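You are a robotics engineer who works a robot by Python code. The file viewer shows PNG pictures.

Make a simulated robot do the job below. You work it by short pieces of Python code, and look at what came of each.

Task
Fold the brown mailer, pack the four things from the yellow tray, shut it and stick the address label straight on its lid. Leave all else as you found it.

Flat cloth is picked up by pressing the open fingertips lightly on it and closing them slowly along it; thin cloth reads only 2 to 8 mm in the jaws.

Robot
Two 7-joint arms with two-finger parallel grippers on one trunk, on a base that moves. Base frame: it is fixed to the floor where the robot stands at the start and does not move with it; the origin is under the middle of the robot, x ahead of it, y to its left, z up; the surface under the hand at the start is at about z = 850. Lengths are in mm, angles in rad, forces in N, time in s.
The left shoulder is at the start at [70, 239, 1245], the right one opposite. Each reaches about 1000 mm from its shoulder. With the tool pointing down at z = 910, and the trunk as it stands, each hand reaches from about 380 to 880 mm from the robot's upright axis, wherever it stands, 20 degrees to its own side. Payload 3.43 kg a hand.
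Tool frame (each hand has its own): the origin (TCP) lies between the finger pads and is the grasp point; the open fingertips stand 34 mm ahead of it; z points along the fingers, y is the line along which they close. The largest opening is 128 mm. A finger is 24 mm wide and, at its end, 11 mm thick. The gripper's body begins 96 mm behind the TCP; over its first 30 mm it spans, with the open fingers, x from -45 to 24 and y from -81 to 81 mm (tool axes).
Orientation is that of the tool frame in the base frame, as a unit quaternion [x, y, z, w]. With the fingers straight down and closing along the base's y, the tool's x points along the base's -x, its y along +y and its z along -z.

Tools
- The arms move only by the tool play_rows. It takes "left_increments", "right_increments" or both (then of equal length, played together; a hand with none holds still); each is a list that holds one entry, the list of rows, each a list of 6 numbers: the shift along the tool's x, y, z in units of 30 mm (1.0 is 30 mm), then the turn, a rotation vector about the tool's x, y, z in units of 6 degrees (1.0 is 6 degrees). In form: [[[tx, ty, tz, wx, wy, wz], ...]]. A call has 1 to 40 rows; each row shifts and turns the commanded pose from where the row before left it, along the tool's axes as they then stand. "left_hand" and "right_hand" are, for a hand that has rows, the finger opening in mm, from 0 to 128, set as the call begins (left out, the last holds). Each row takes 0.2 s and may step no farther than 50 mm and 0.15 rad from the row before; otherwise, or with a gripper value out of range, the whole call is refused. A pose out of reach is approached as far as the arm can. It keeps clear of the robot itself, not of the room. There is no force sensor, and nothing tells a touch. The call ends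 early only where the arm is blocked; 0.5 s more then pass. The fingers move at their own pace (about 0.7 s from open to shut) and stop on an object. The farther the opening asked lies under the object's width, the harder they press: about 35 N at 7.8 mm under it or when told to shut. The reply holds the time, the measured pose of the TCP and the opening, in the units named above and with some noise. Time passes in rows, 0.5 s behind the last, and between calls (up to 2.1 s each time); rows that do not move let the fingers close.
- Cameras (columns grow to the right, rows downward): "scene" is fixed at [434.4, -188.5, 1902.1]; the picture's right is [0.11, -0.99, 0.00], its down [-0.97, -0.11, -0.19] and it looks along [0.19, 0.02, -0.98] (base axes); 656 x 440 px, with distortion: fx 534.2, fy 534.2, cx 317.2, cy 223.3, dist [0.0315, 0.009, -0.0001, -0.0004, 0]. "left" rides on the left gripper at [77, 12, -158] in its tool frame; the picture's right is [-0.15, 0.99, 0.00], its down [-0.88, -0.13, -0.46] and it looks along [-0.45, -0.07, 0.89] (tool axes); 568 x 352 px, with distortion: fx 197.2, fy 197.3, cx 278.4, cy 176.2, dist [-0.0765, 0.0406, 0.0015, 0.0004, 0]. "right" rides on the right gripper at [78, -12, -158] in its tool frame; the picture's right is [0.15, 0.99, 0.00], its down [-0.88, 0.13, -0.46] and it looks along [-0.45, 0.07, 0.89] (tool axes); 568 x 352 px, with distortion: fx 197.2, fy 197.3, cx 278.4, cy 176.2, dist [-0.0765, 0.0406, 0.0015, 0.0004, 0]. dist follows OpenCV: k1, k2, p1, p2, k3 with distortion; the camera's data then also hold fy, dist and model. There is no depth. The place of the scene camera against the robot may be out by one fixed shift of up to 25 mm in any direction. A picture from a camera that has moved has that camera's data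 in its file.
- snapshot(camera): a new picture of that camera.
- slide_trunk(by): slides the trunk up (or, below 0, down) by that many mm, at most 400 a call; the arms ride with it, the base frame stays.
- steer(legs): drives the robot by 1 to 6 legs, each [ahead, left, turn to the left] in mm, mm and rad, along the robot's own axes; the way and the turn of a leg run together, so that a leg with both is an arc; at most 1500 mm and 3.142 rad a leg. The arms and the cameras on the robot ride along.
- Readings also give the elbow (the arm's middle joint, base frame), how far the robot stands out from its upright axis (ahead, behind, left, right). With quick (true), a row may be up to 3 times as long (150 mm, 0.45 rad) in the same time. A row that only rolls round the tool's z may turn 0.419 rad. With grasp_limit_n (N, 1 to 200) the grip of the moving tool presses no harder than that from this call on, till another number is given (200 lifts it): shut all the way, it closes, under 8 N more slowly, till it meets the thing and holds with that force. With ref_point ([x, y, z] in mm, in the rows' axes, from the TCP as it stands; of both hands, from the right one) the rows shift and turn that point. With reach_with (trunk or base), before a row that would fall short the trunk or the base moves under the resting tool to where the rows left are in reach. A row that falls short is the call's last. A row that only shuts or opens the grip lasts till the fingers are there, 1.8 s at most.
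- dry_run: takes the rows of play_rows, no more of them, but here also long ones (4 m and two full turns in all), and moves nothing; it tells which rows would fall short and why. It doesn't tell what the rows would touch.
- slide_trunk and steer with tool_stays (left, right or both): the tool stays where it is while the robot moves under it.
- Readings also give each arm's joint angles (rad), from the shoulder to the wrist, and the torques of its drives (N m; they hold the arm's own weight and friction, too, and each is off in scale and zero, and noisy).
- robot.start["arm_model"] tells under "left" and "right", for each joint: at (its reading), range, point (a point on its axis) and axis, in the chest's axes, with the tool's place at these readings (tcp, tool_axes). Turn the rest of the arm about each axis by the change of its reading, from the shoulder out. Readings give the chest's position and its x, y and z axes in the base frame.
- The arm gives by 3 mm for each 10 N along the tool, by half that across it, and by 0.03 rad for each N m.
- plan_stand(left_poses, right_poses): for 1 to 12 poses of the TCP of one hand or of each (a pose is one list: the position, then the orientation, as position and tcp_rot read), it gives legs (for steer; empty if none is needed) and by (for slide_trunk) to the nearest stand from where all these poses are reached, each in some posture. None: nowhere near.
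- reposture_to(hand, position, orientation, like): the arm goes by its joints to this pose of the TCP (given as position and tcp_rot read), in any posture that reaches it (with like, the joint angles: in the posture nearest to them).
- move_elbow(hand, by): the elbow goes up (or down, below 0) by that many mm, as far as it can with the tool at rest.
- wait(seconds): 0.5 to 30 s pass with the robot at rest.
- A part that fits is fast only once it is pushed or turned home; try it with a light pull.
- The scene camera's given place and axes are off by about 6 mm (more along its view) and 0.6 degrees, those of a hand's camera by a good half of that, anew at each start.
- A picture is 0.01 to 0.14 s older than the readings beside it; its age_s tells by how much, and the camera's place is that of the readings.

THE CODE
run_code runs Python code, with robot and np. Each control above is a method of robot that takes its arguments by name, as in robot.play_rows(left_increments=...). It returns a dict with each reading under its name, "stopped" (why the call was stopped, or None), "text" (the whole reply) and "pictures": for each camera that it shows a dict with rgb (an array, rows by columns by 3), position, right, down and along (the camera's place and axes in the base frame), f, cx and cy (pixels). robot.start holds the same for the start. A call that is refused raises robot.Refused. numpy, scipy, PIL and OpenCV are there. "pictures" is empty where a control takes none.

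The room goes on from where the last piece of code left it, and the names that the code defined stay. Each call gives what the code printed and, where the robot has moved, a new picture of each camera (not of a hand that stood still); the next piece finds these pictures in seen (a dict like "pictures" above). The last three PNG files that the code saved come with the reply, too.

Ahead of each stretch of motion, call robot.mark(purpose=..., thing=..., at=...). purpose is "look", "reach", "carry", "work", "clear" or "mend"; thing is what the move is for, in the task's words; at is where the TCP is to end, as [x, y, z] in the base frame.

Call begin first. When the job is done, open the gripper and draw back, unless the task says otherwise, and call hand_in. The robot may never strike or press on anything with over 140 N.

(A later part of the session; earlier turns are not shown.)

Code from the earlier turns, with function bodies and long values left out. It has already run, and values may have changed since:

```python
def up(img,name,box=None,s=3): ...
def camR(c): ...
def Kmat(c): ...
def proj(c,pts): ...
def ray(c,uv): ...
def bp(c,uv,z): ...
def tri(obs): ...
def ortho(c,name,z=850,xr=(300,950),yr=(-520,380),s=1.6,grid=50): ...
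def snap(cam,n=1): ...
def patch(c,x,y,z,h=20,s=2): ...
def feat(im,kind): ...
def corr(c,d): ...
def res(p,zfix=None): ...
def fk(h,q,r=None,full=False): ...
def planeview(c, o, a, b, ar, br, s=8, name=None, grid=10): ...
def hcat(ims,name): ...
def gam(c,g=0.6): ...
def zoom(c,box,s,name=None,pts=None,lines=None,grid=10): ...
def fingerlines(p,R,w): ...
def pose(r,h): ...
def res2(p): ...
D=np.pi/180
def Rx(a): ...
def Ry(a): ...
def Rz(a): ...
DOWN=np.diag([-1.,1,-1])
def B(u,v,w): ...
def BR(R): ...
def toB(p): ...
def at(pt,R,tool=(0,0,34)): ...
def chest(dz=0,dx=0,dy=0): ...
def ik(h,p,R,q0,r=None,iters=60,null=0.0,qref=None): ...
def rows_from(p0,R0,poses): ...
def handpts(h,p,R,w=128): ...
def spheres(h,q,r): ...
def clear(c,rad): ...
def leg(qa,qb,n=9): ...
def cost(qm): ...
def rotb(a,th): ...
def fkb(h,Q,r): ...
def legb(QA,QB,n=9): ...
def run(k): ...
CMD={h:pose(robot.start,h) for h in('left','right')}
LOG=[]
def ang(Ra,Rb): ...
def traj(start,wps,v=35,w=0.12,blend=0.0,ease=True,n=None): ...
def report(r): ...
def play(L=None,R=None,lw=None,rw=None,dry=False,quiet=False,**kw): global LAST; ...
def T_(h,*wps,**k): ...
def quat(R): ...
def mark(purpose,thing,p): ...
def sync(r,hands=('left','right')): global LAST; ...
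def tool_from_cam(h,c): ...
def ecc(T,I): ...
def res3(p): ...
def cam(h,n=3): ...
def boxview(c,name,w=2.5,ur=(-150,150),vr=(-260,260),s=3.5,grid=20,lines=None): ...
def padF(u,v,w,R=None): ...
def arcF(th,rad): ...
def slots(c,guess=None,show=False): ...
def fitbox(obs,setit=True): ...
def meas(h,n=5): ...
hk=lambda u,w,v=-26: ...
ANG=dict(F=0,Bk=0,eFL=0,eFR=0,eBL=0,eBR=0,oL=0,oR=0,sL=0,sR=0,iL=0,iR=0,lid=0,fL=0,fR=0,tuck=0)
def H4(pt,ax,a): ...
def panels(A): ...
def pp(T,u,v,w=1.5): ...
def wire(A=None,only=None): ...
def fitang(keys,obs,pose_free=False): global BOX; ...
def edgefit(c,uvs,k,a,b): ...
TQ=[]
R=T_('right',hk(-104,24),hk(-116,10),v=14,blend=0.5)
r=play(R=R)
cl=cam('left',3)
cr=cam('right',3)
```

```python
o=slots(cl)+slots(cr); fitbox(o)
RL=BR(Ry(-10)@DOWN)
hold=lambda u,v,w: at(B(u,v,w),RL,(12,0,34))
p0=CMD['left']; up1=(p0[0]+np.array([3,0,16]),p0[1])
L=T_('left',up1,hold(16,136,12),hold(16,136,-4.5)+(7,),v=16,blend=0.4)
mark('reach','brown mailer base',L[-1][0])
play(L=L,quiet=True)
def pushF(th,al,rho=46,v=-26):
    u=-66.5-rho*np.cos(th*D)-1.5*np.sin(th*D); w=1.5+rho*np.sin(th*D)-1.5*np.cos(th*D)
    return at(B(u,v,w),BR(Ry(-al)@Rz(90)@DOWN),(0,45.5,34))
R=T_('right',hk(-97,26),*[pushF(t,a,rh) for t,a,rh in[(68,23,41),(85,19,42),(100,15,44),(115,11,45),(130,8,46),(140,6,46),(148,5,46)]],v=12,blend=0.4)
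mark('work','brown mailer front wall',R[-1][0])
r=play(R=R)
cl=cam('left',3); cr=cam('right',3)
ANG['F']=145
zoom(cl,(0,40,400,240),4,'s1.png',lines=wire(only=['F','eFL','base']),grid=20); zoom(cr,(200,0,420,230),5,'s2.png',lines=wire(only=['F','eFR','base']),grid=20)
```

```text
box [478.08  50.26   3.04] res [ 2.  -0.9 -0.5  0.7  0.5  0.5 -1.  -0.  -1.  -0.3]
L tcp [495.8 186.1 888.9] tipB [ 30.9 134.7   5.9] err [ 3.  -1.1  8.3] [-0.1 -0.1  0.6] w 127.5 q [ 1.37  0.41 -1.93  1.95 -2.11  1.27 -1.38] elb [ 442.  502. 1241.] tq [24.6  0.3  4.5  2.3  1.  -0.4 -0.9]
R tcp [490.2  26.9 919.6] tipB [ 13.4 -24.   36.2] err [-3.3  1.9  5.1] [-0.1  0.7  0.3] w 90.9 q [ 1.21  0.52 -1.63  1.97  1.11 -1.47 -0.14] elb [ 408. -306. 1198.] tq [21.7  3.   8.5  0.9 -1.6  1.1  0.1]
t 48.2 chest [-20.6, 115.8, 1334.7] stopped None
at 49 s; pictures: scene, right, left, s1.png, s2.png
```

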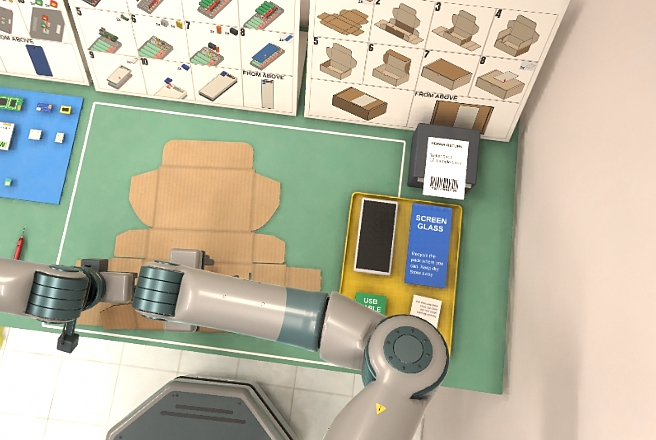

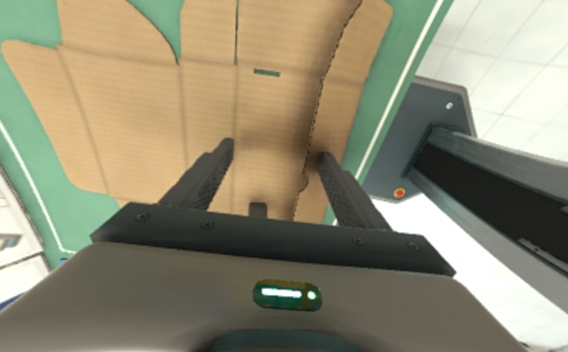

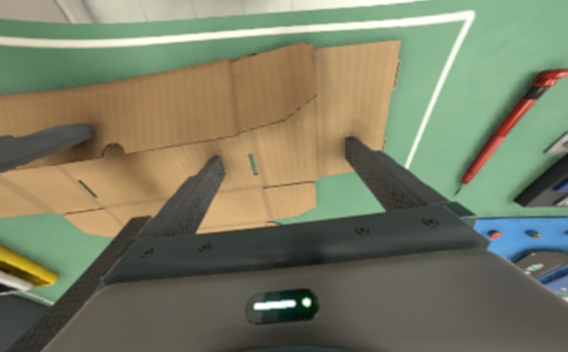

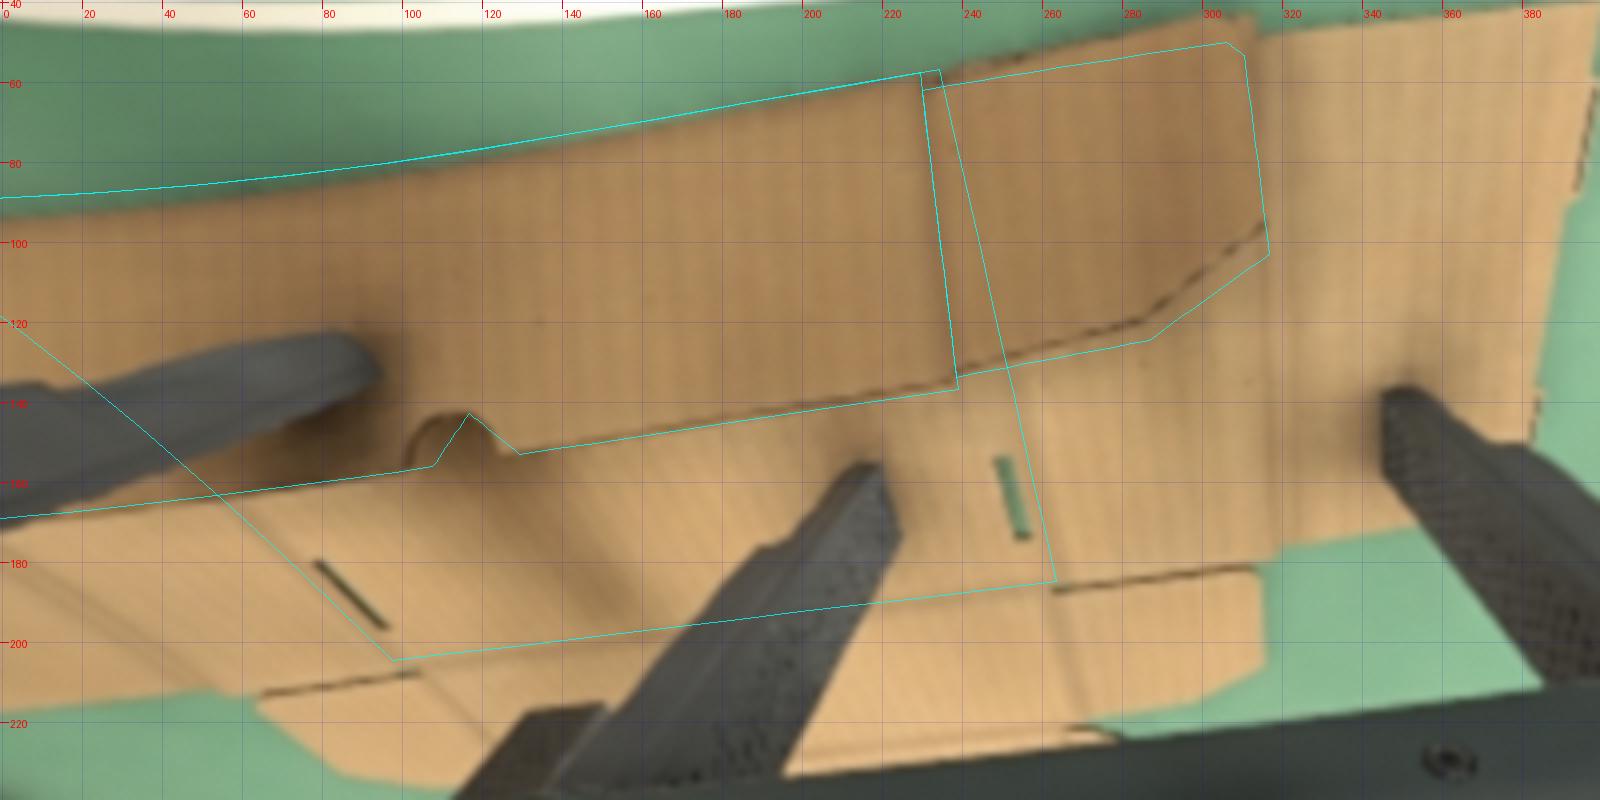

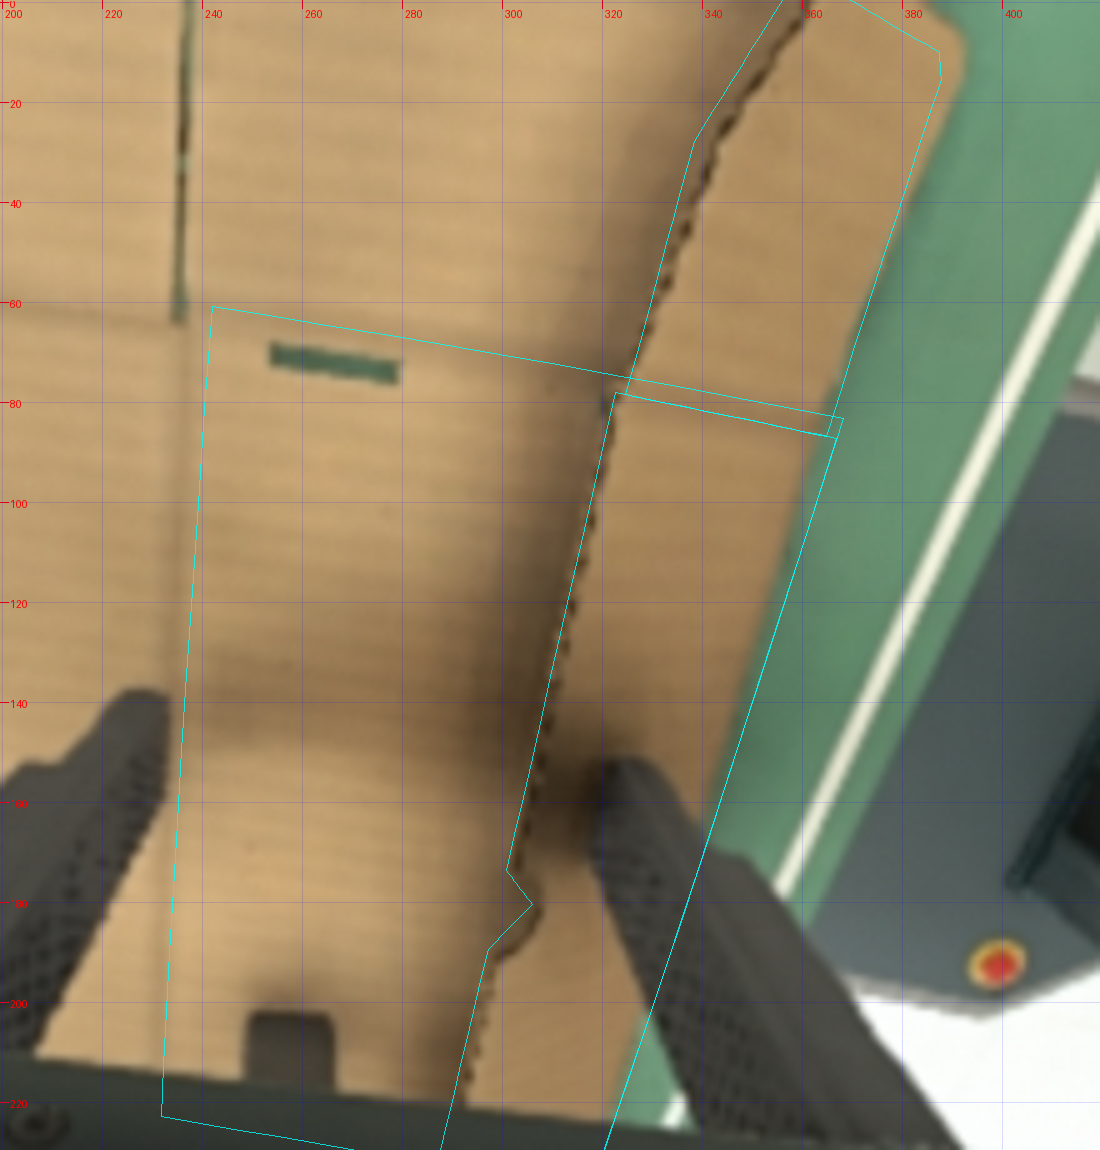

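```python
o=slots(cl)+slots(cr); print(o); fitbox(o)
fitang(['F'],edgefit(cl,[(200,141),(140,150.5)],'F',(-130,-100),(-130,100))+edgefit(cr,[(318,100),(309,140)],'F',(-130,-100),(-130,100)))
fitang(['eFL','eFR'],[(cl,(315.5,96),'eFL',(-112,168)),(cl,(285,119.5),'eFL',(-125.5,143)),(cr,(343,28),'eFR',(-125.5,-143))])
zoom(cl,(180,30,340,160),9,'s1.png',lines=wire(only=['F','eFL','base','oL']),grid=20)
p,R=meas('right'); print(toB(p+R@np.array([0,45.5,34])), toB(CMD['right'][0]+CMD['right'][1]@np.array([0,45.5,34])))
```

```text
[((35, -101.5), array([519.642, -44.341]), 0.92), ((35, 101.5), array([507.424, 154.624]), 0.97), ((35, -101.5), array([522.903, -49.175]), 0.97)]
box [479.42  51.72   3.93] res [ 1.7 -2.8 -0.1  0.8 -1.6  2. ]
{'F': 140.9}  res [-0.6 -0.8  0.1  0.5]
{'eFL': -7.3, 'eFR': -8.6}  res [ 3.9 -0.7  2.4  0.6 -0.   0.2]
[-32.586 -25.89   30.737] [-30.129 -26.922  27.148]
at 49 s; pictures: s1.png
```

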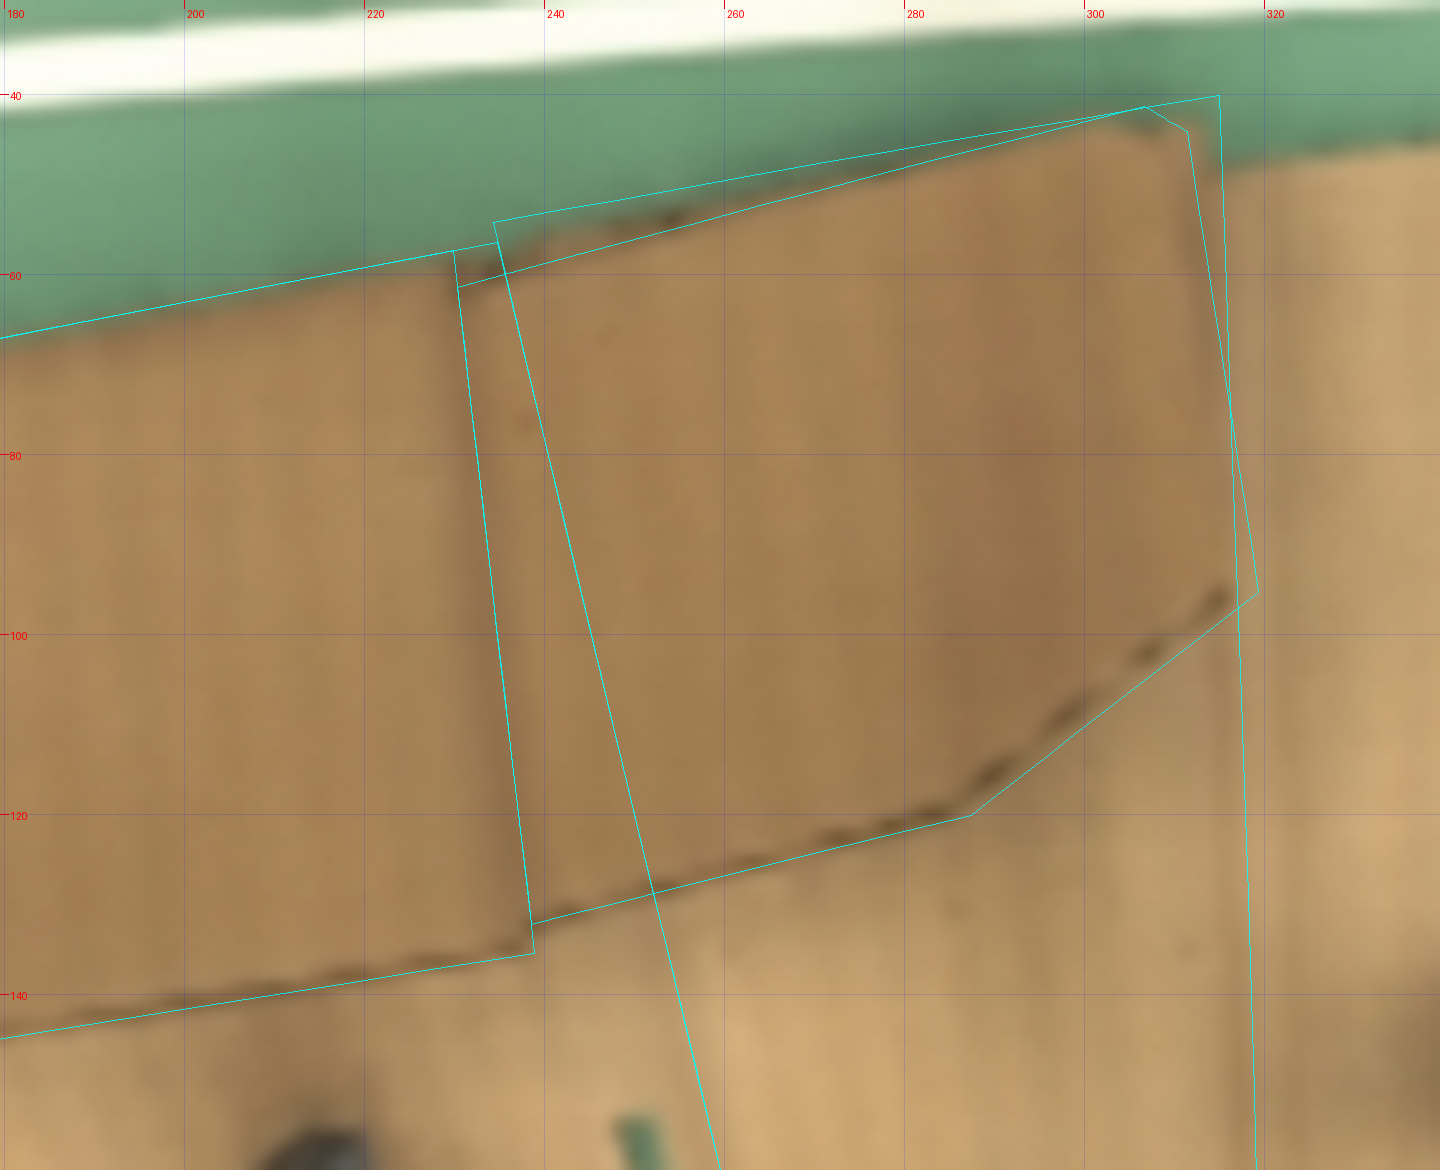

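```python
R=T_('right',pushF(153,5,47),v=4)
R+=traj(R[-1],[pushF(t,5,47) for t in(140,120,100,85,70)]+[at(B(-92,-45,40),BR(Ry(-3)@Rz(90)@DOWN),(0,45.5,34))],v=16,blend=0.4)
mark('work','brown mailer front wall',R[-1][0])
r=play(R=R)
cl=cam('left',3); cr=cam('right',3)
o=slots(cl)+slots(cr); fitbox(o)
ANG.update(F=90,eFL=0,eFR=0)
zoom(cl,(0,20,400,220),4,'s1.png',lines=wire(only=['F','eFL','base']),grid=20); zoom(cr,(200,0,420,230),5,'s2.png',lines=wire(only=['F','eFR','base']),grid=20)
```

```text
L tcp [495.9 186.1 888.9] tipB [ 31.5 132.9   5.9] err [ 3.1 -1.1  8.3] [-0.1  0.1  0.6] w 127.5 q [ 1.37  0.41 -1.93  1.95 -2.11  1.27 -1.38] elb [ 442.  502. 1241.] tq [23.9 -0.2  5.2  1.6  0.6 -0.4 -0.7]
R tcp [431.7   2.6 926.9] tipB [-48.8 -45.7  43.5] err [-2.6 -0.9  1.1] [ 0.2 -0.6 -0. ] w 90.1 q [ 1.19  0.59 -1.64  2.16  1.09 -1.52 -0.04] elb [ 391. -334. 1193.] tq [21.6  5.2  8.2  4.1  0.2  0.2  0. ]
t 51.4 chest [-19.7, 116.5, 1334.4] stopped None
box [480.79  49.98   4.48] res [-0.1 -1.3  0.5 -0.6 -0.3  0.7 -0.   1.3]
at 51 s; pictures: scene, right, s1.png, s2.png
```

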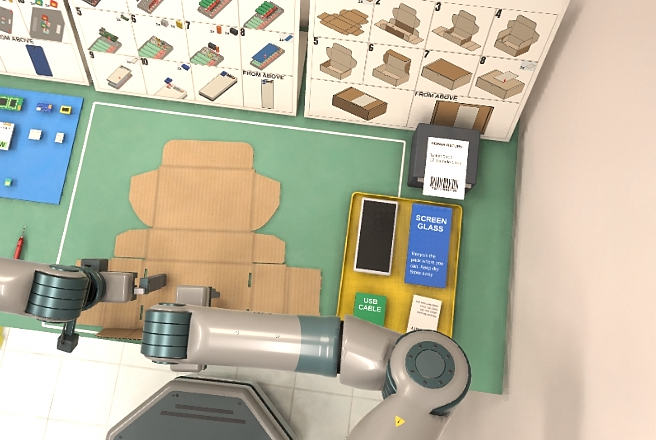

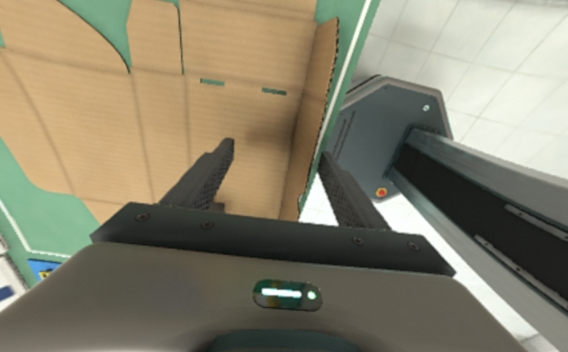

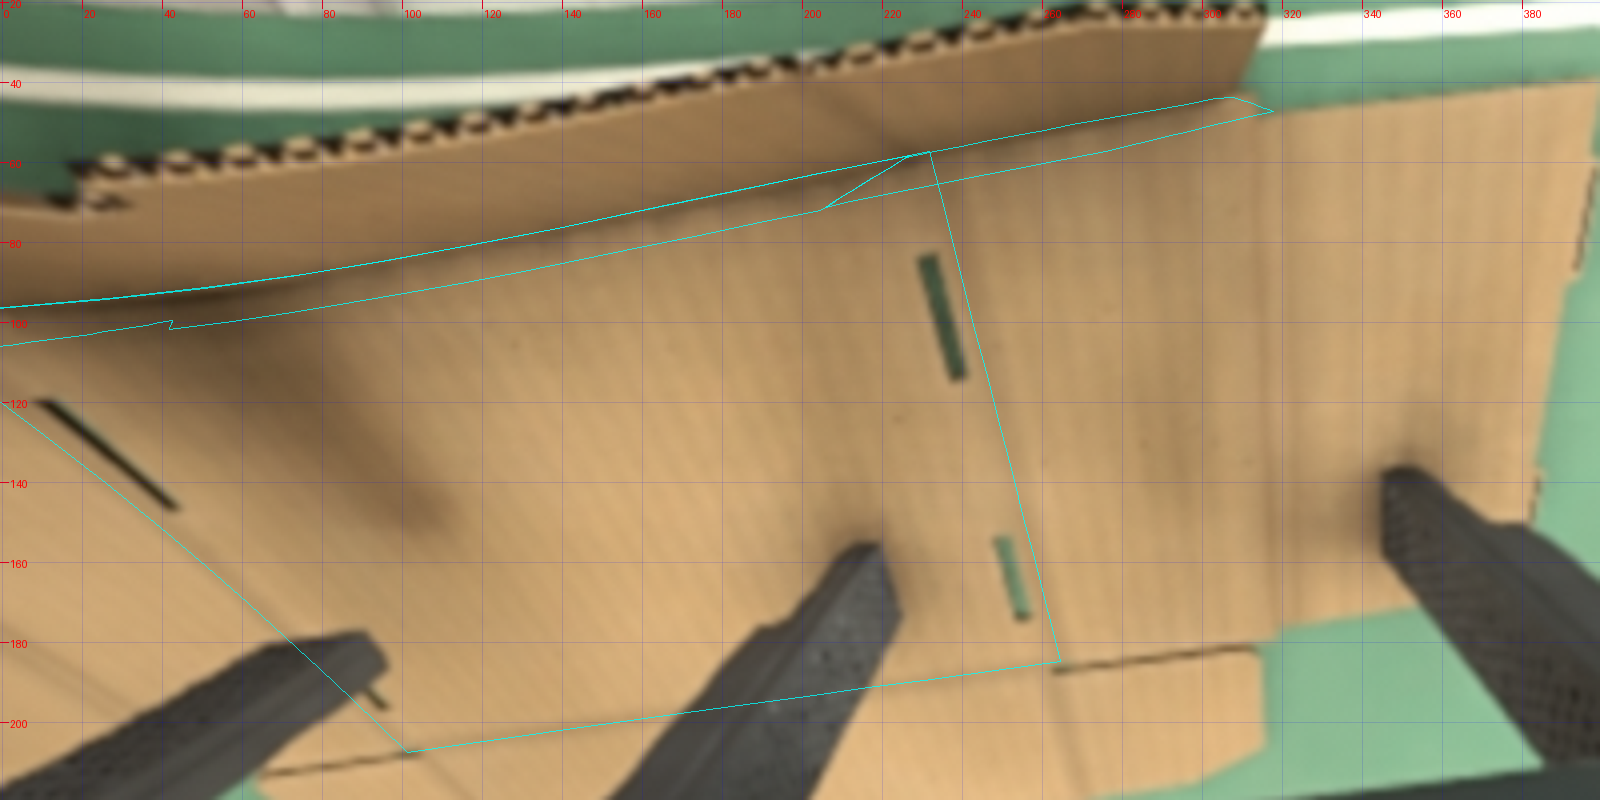

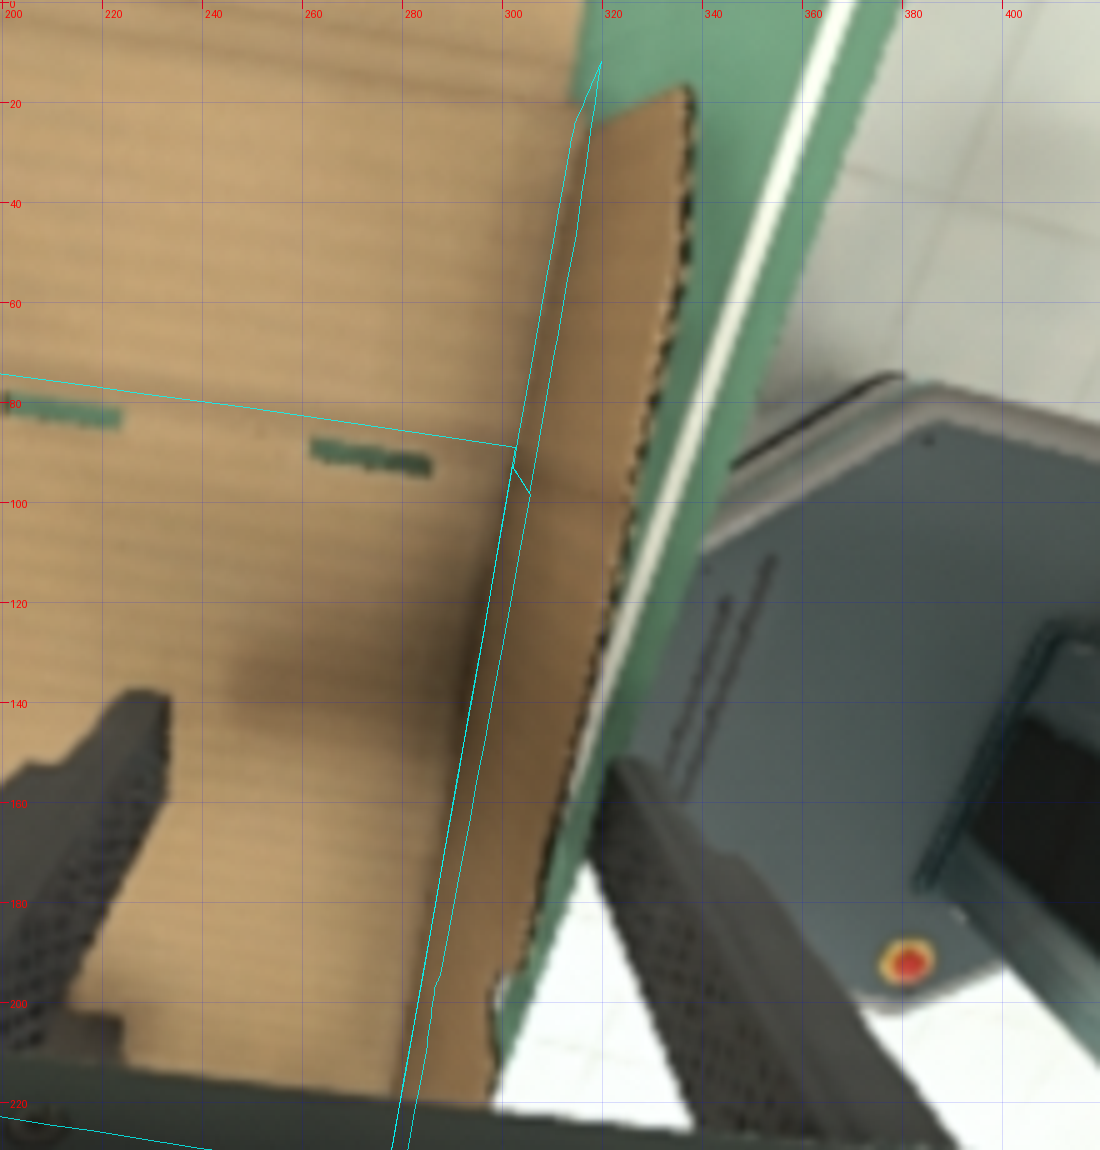

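```python
ANG['F']=73
fitang(['F'],edgefit(cl,[(160,42.5),(100,54)],'F',(-130,-100),(-130,100))+edgefit(cr,[(324,110),(313,150)],'F',(-130,-100),(-130,100)))
RF=BR(Ry(-2)@Rz(90)@DOWN)
def earFR(e,rho=40,w=10):
    t=np.array([np.sin(e*D),-np.cos(e*D)]); n=np.array([-np.cos(e*D),-np.sin(e*D)])
    c=np.array([np.interp(e,[0,60,120,170],[-66.5,-67.5,-70,-71]),-104.7])+rho*t+(1.5+5.5*abs(n[0])+12*abs(n[1]))*n
    return at(B(c[0],c[1],w),RF,(0,51,34))
R=T_('right',at(B(-96,-140,14),RF,(0,51,34))+(28,),*[earFR(e,np.interp(e,[0,90,160],[42,40,42])) for e in (0,20,40,60,80,100,120,140,155,166)],v=12,blend=0.4)
play(R=R,dry=True)
mark('work','brown mailer front right ear',R[-1][0])
r=play(R=R)
cl=cam('left',3); cr=cam('right',3)
ANG.update(eFR=160)
zoom(cr,(180,20,420,230),5,'s2.png',lines=wire(only=['F','eFR','base']),grid=20)
```

```text
{'F': 75.0}  res [ 0.2  0.1 -1.1  0.7]
18 rows: every row is in reach
L tcp [495.9 186.  888.9] tipB [ 31.5 134.3   5.9] err [ 3.1 -1.2  8.3] [-0.1  0.1  0.5] w 127.5 q [ 1.37  0.41 -1.93  1.96 -2.11  1.27 -1.38] elb [ 442.  502. 1241.] tq [24.6  0.9  4.4  0.8  0.4 -0.5 -0.8]
R tcp [483.7 -17.  893.8] tipB [ -0.7 -67.   10.3] err [-0.7 -0.8 -1.5] [ 0.  -0.7 -0. ] w 90.0 q [ 1.2   0.61 -1.66  1.98  1.11 -1.42 -0.22] elb [ 390. -342. 1194.] tq [22.8  3.4  8.8  4.5  0.5  0.4  0. ]
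t 55.5 chest [-20.1, 117.1, 1333.2] stopped None
at 56 s; pictures: scene, right, s2.png
```

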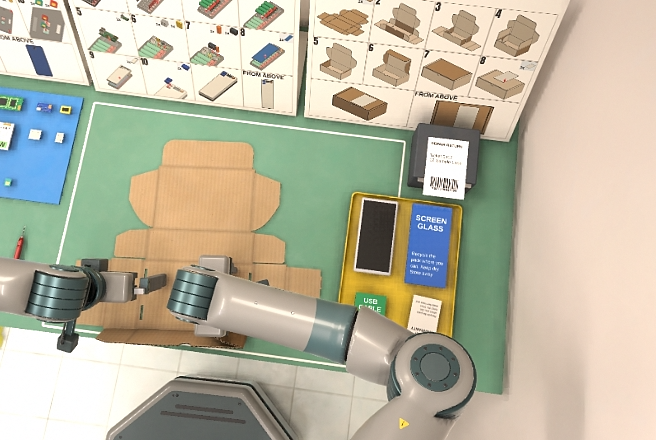

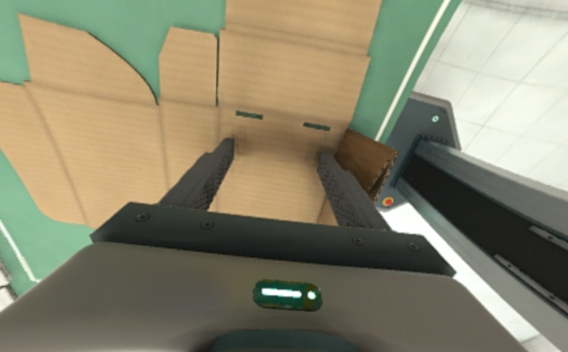

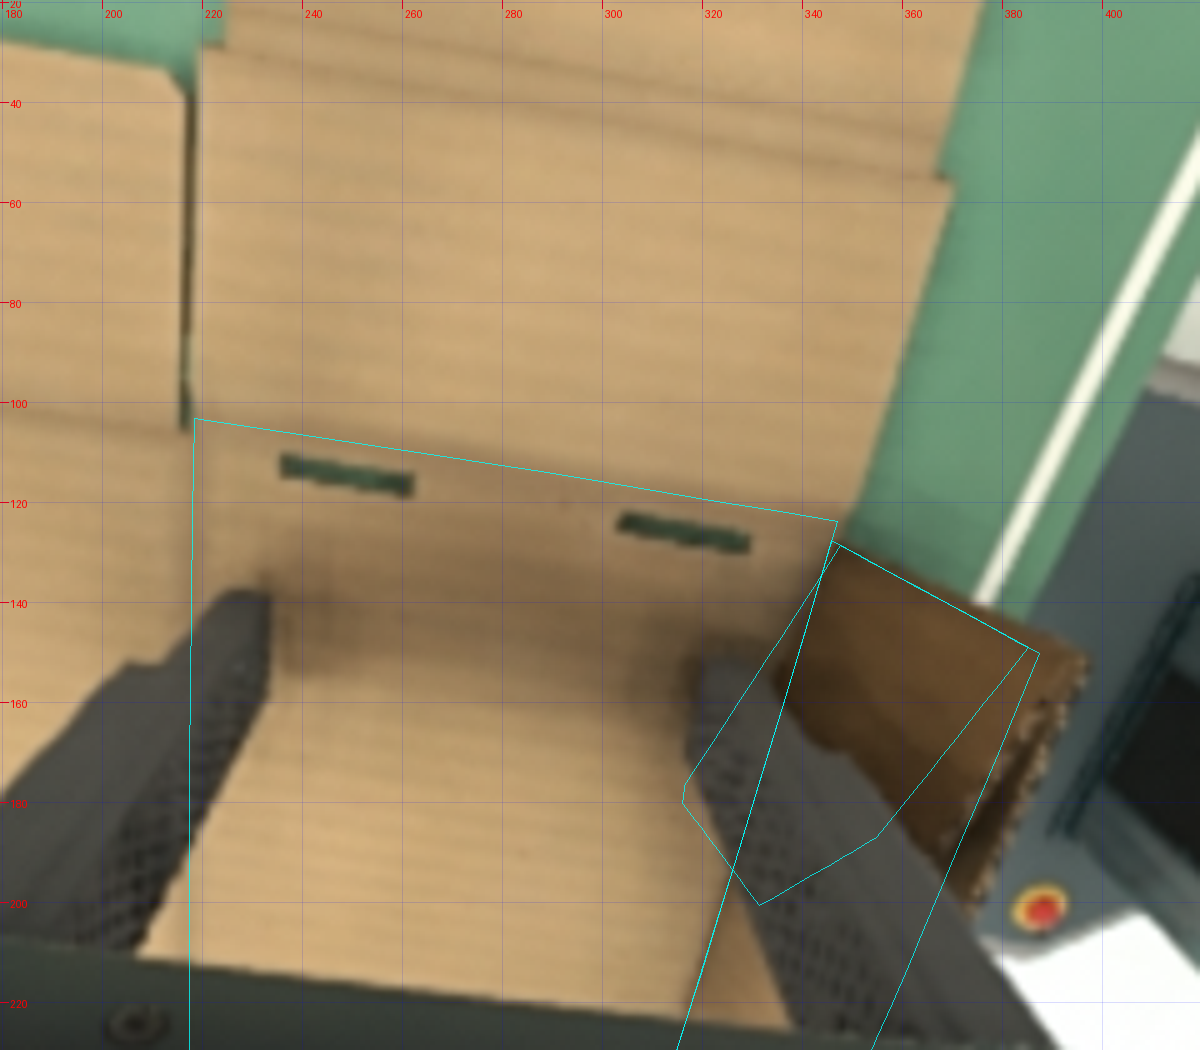

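```python
o=slots(cl)+slots(cr); fitbox(o)
R=T_('right',*[earFR(e,42) for e in (140,120,100,80,62)],v=18,blend=0.4)
mark('clear','brown mailer front right ear',R[-1][0])
RS=BR(Rx(3.5)@DOWN)
padR=lambda u,v,w,Rr=None: at(B(u,v,w),RS if Rr is None else Rr,(0,-35.5,34))
R2=traj(R[-1],[padR(40,-165,22,BR(Rz(45)@DOWN)),padR(93,-174,12),padR(93,-174,-1)+(6,)],v=30,w=0.14,blend=0.5)
play(R=R+R2,dry=True)
play(R=R,quiet=True)
mark('reach','brown mailer back right ear',R2[-1][0])
r=play(R=R2,rw=70)
cl=cam('left',3); cr=cam('right',3)
ANG.update(eFR=84)
zoom(cr,(150,0,420,230),5,'s2.png',lines=wire(),grid=20)
zoom(cl,(0,0,250,240),5,'s1.png',lines=wire(),grid=20)
p,R=meas('right'); print(toB(p+R@np.array([0,-35.5,34])))
```

```text
box [479.5   50.42   4.16] res [-0.5  0.2  2.9 -2.9  0.1  0.9 -1.1  0.8 -1.4  1.1]
22 rows: every row is in reach
L tcp [495.9 186.  888.9] tipB [ 32.  133.9   5.9] err [ 3.1 -1.2  8.3] [-0.1  0.1  0.5] w 127.5 q [ 1.37  0.41 -1.93  1.96 -2.11  1.27 -1.39] elb [ 442.  502. 1241.] tq [22.6 -0.1  4.1  1.1  0.4 -0.5 -0.8]
R tcp [581.6 -82.9 887. ] tipB [  92.4 -138.4    3.6] err [-0.9  0.2  2.4] [-0.2 -0.4 -0. ] w 69.8 q [ 1.09  0.65 -1.41  1.64  1.21 -1.42  0.91] elb [ 370. -354. 1174.] tq [23.5  6.1  8.6  3.1  0.2  0.2  0. ]
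t 60.7 chest [-19.5, 116.7, 1334.2] stopped None
[  94.017 -173.515    2.841]
at 61 s; pictures: scene, right, s2.png, s1.png
```

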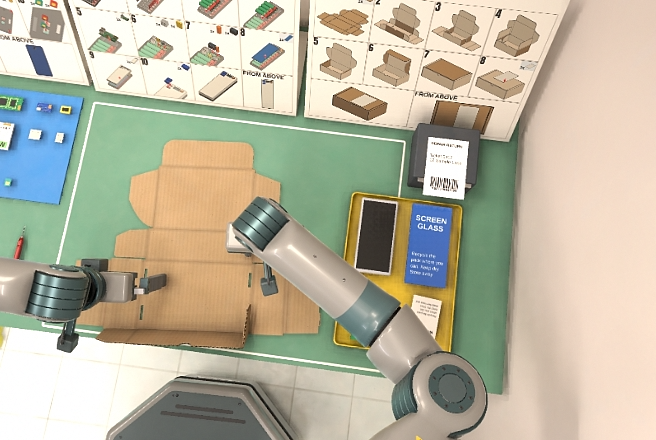

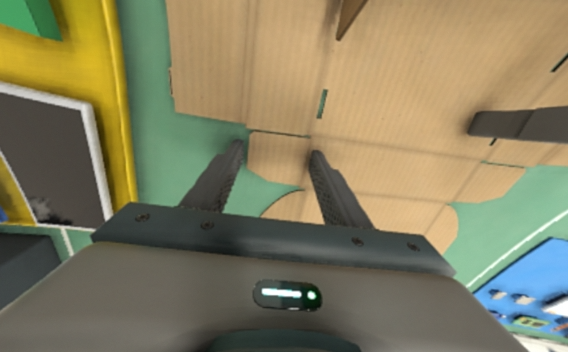

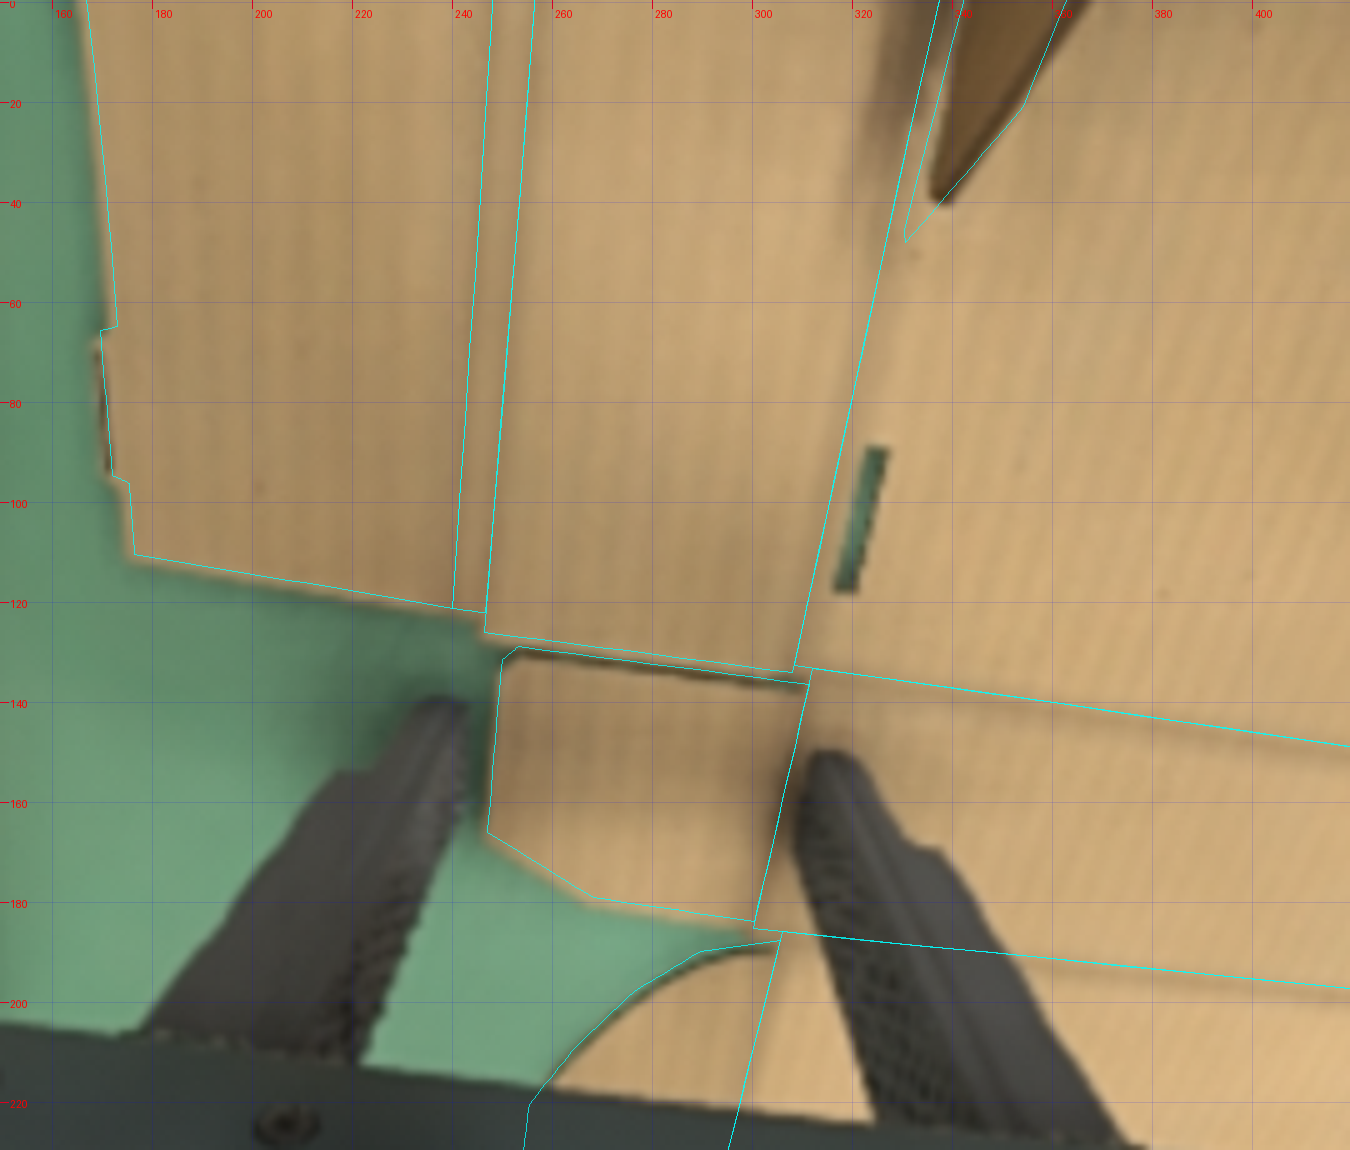

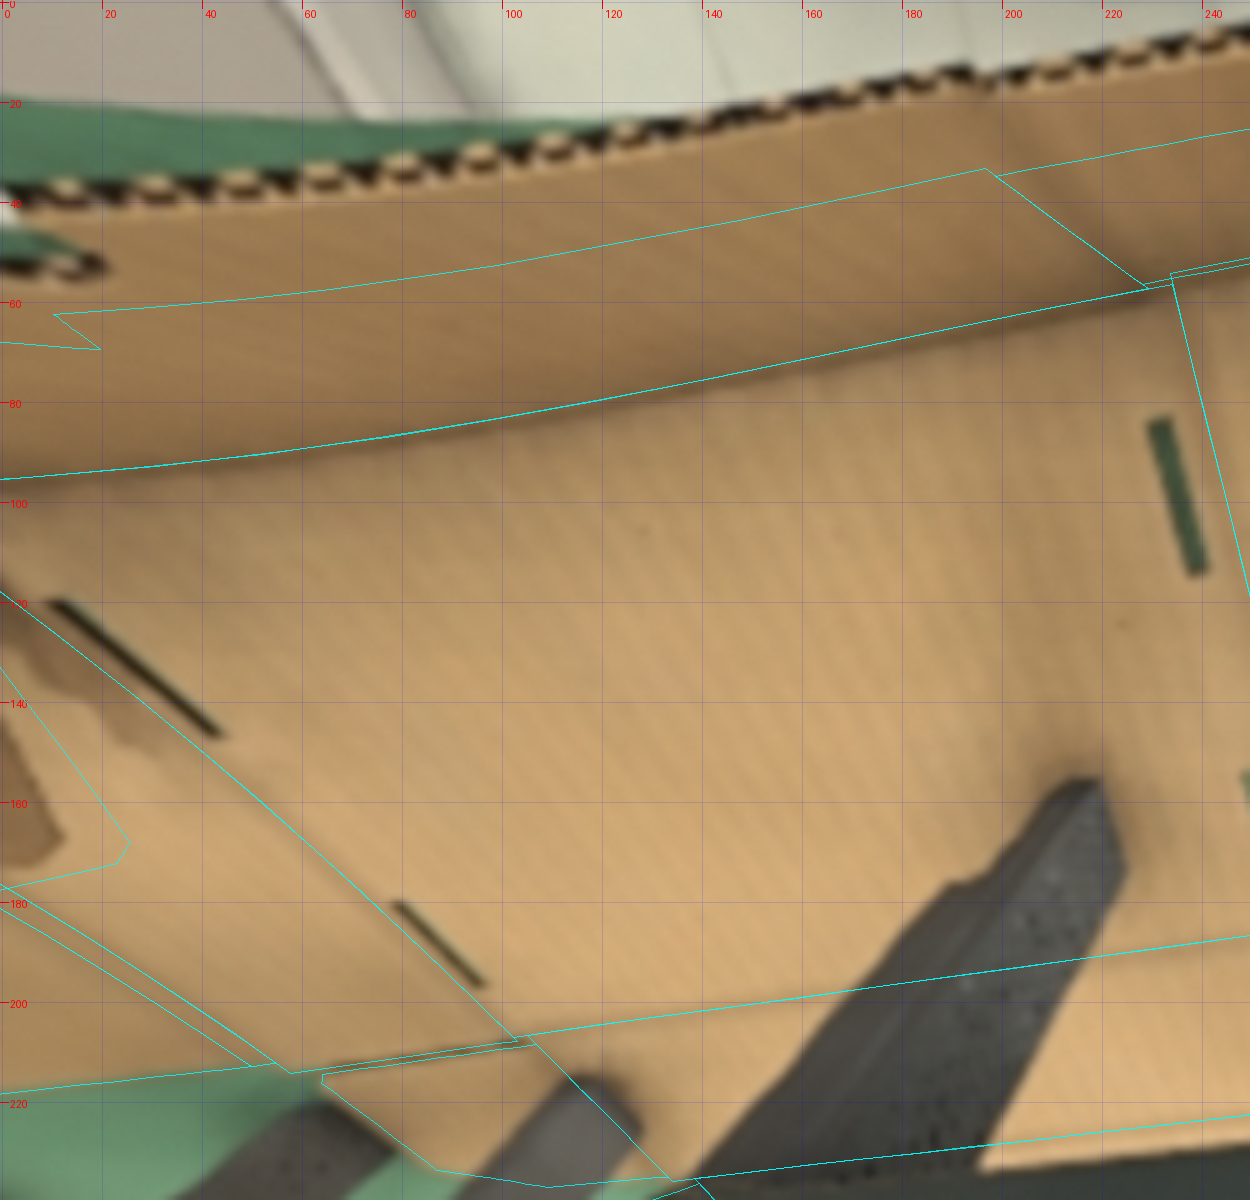

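```python
fitang(['F','eFR'],edgefit(cl,[(160,21),(100,31.5)],'F',(-130,-100),(-130,100))+[(cr,(337.5,39),'eFR',(-71.5,-166.5))])
def earBR(th,rad,u=93): return padR(u,-104.7-rad*np.cos(th*D),0.6+rad*np.sin(th*D))
R=T_('right',padR(93,-161.5,-0.5),v=3.5)
R+=[earBR(t,rad) for t,rad in[(1.5,56.8),(4,56.8),(8,56.8),(13,56.8),(19,57),(26,57),(33,57),(39,57),(42,57)]]
mark('work','brown mailer back right ear',R[-1][0])
r=play(R=R)
cl=cam('left',3); cr=cam('right',3)
ANG.update(eBR=42)
zoom(gam(cr,0.8),(180,90,360,230),7,'s2.png',lines=wire(only=['eBR','Bk']),grid=20)
```

```text
{'F': 67.2, 'eFR': 85.6}  res [ 1.   0.7 -0.6  2.1]
L tcp [495.8 186.1 888.9] tipB [ 32.  134.    5.9] err [ 3.  -1.1  8.3] [-0.1  0.   0.6] w 127.6 q [ 1.37  0.42 -1.93  1.95 -2.11  1.27 -1.39] elb [ 439.  500. 1242.] tq [23.6 -0.8  5.1  0.9  0.7 -0.7 -0.9]
R tcp [580.1 -60.1 927.2] tipB [  92.6 -116.4   43.7] err [-0.4 -3.9  2.9] [-1.6 -0.6 -0.2] w 71.3 q [ 1.15  0.62 -1.41  1.7   1.23 -1.49  0.99] elb [ 384. -344. 1188.] tq [21.  -2.2  8.6  6.2  2.3  2.5  0.1]
t 64.1 chest [-20.8, 114.6, 1334.4] stopped None
at 64 s; pictures: scene, right, s2.png
```

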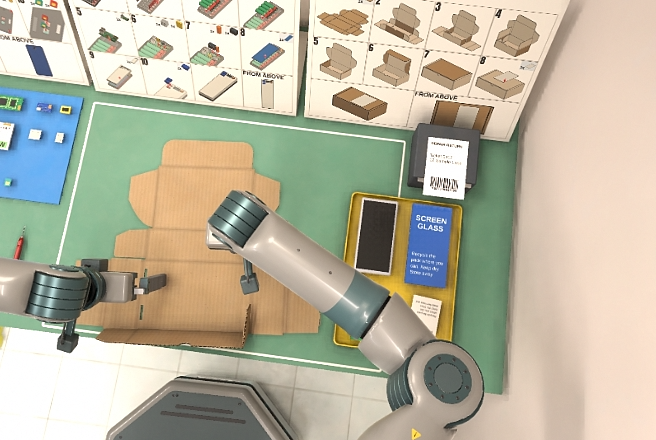

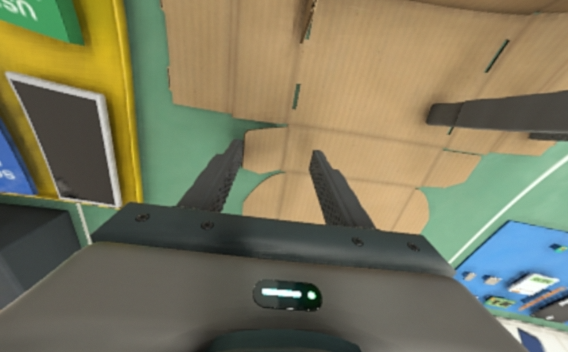

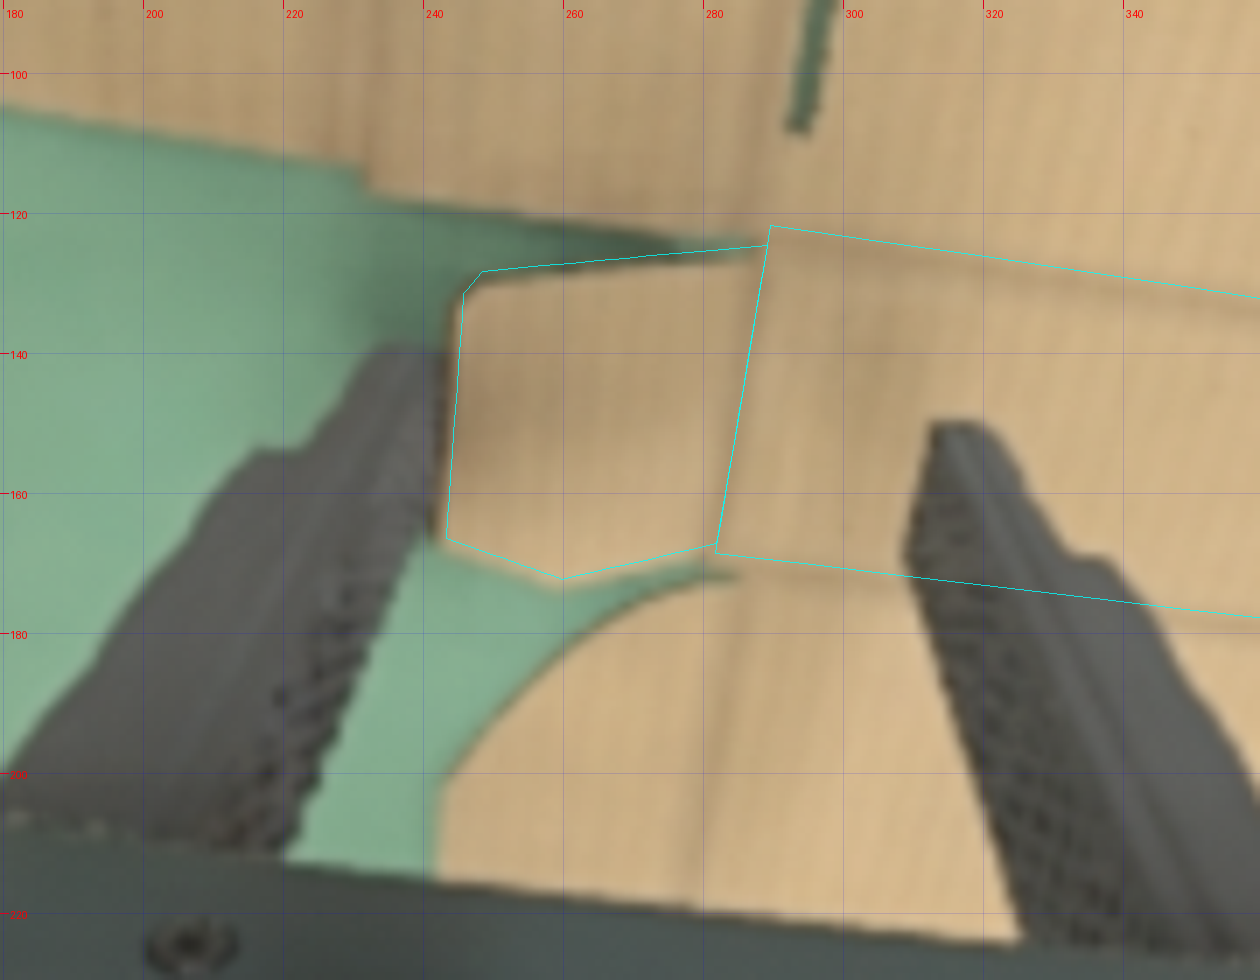

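```python
R=traj(CMD['right'],[earBR(t,rad) for t,rad in[(55,58),(70,58.5),(85,58),(100,57.5),(115,56.5),(128,54.5),(140,52),(152,50),(163,49)]],v=12,blend=0.3)
mark('work','brown mailer back right ear',R[-1][0])
r=play(R=R)
cl=cam('left',3); cr=cam('right',3)
ANG.update(eBR=160)
zoom(gam(cr,0.8),(160,90,360,230),7,'s2.png',lines=wire(only=['eBR','Bk']),grid=20)
```

```text
L tcp [495.9 186.2 888.9] tipB [ 32.  134.1   5.9] err [ 3.1 -1.   8.3] [-0.1  0.1  0.6] w 127.6 q [ 1.37  0.41 -1.93  1.96 -2.11  1.27 -1.38] elb [ 440.  497. 1240.] tq [23.   1.2  4.4  0.2  0.4 -0.5 -0.8]
R tcp [572.8  32.9 901. ] tipB [ 92.1 -22.4  17.6] err [-1.2  0.2  0.5] [-0.4 -0.5  0.1] w 70.0 q [ 1.13  0.44 -1.44  1.63  1.19 -1.48  1.1 ] elb [ 410. -276. 1165.] tq [25.1  2.7  8.7  3.6  0.2  0.5  0. ]
t 66.9 chest [-19.4, 115.9, 1334.2] stopped None
at 67 s; pictures: scene, right, s2.png
```

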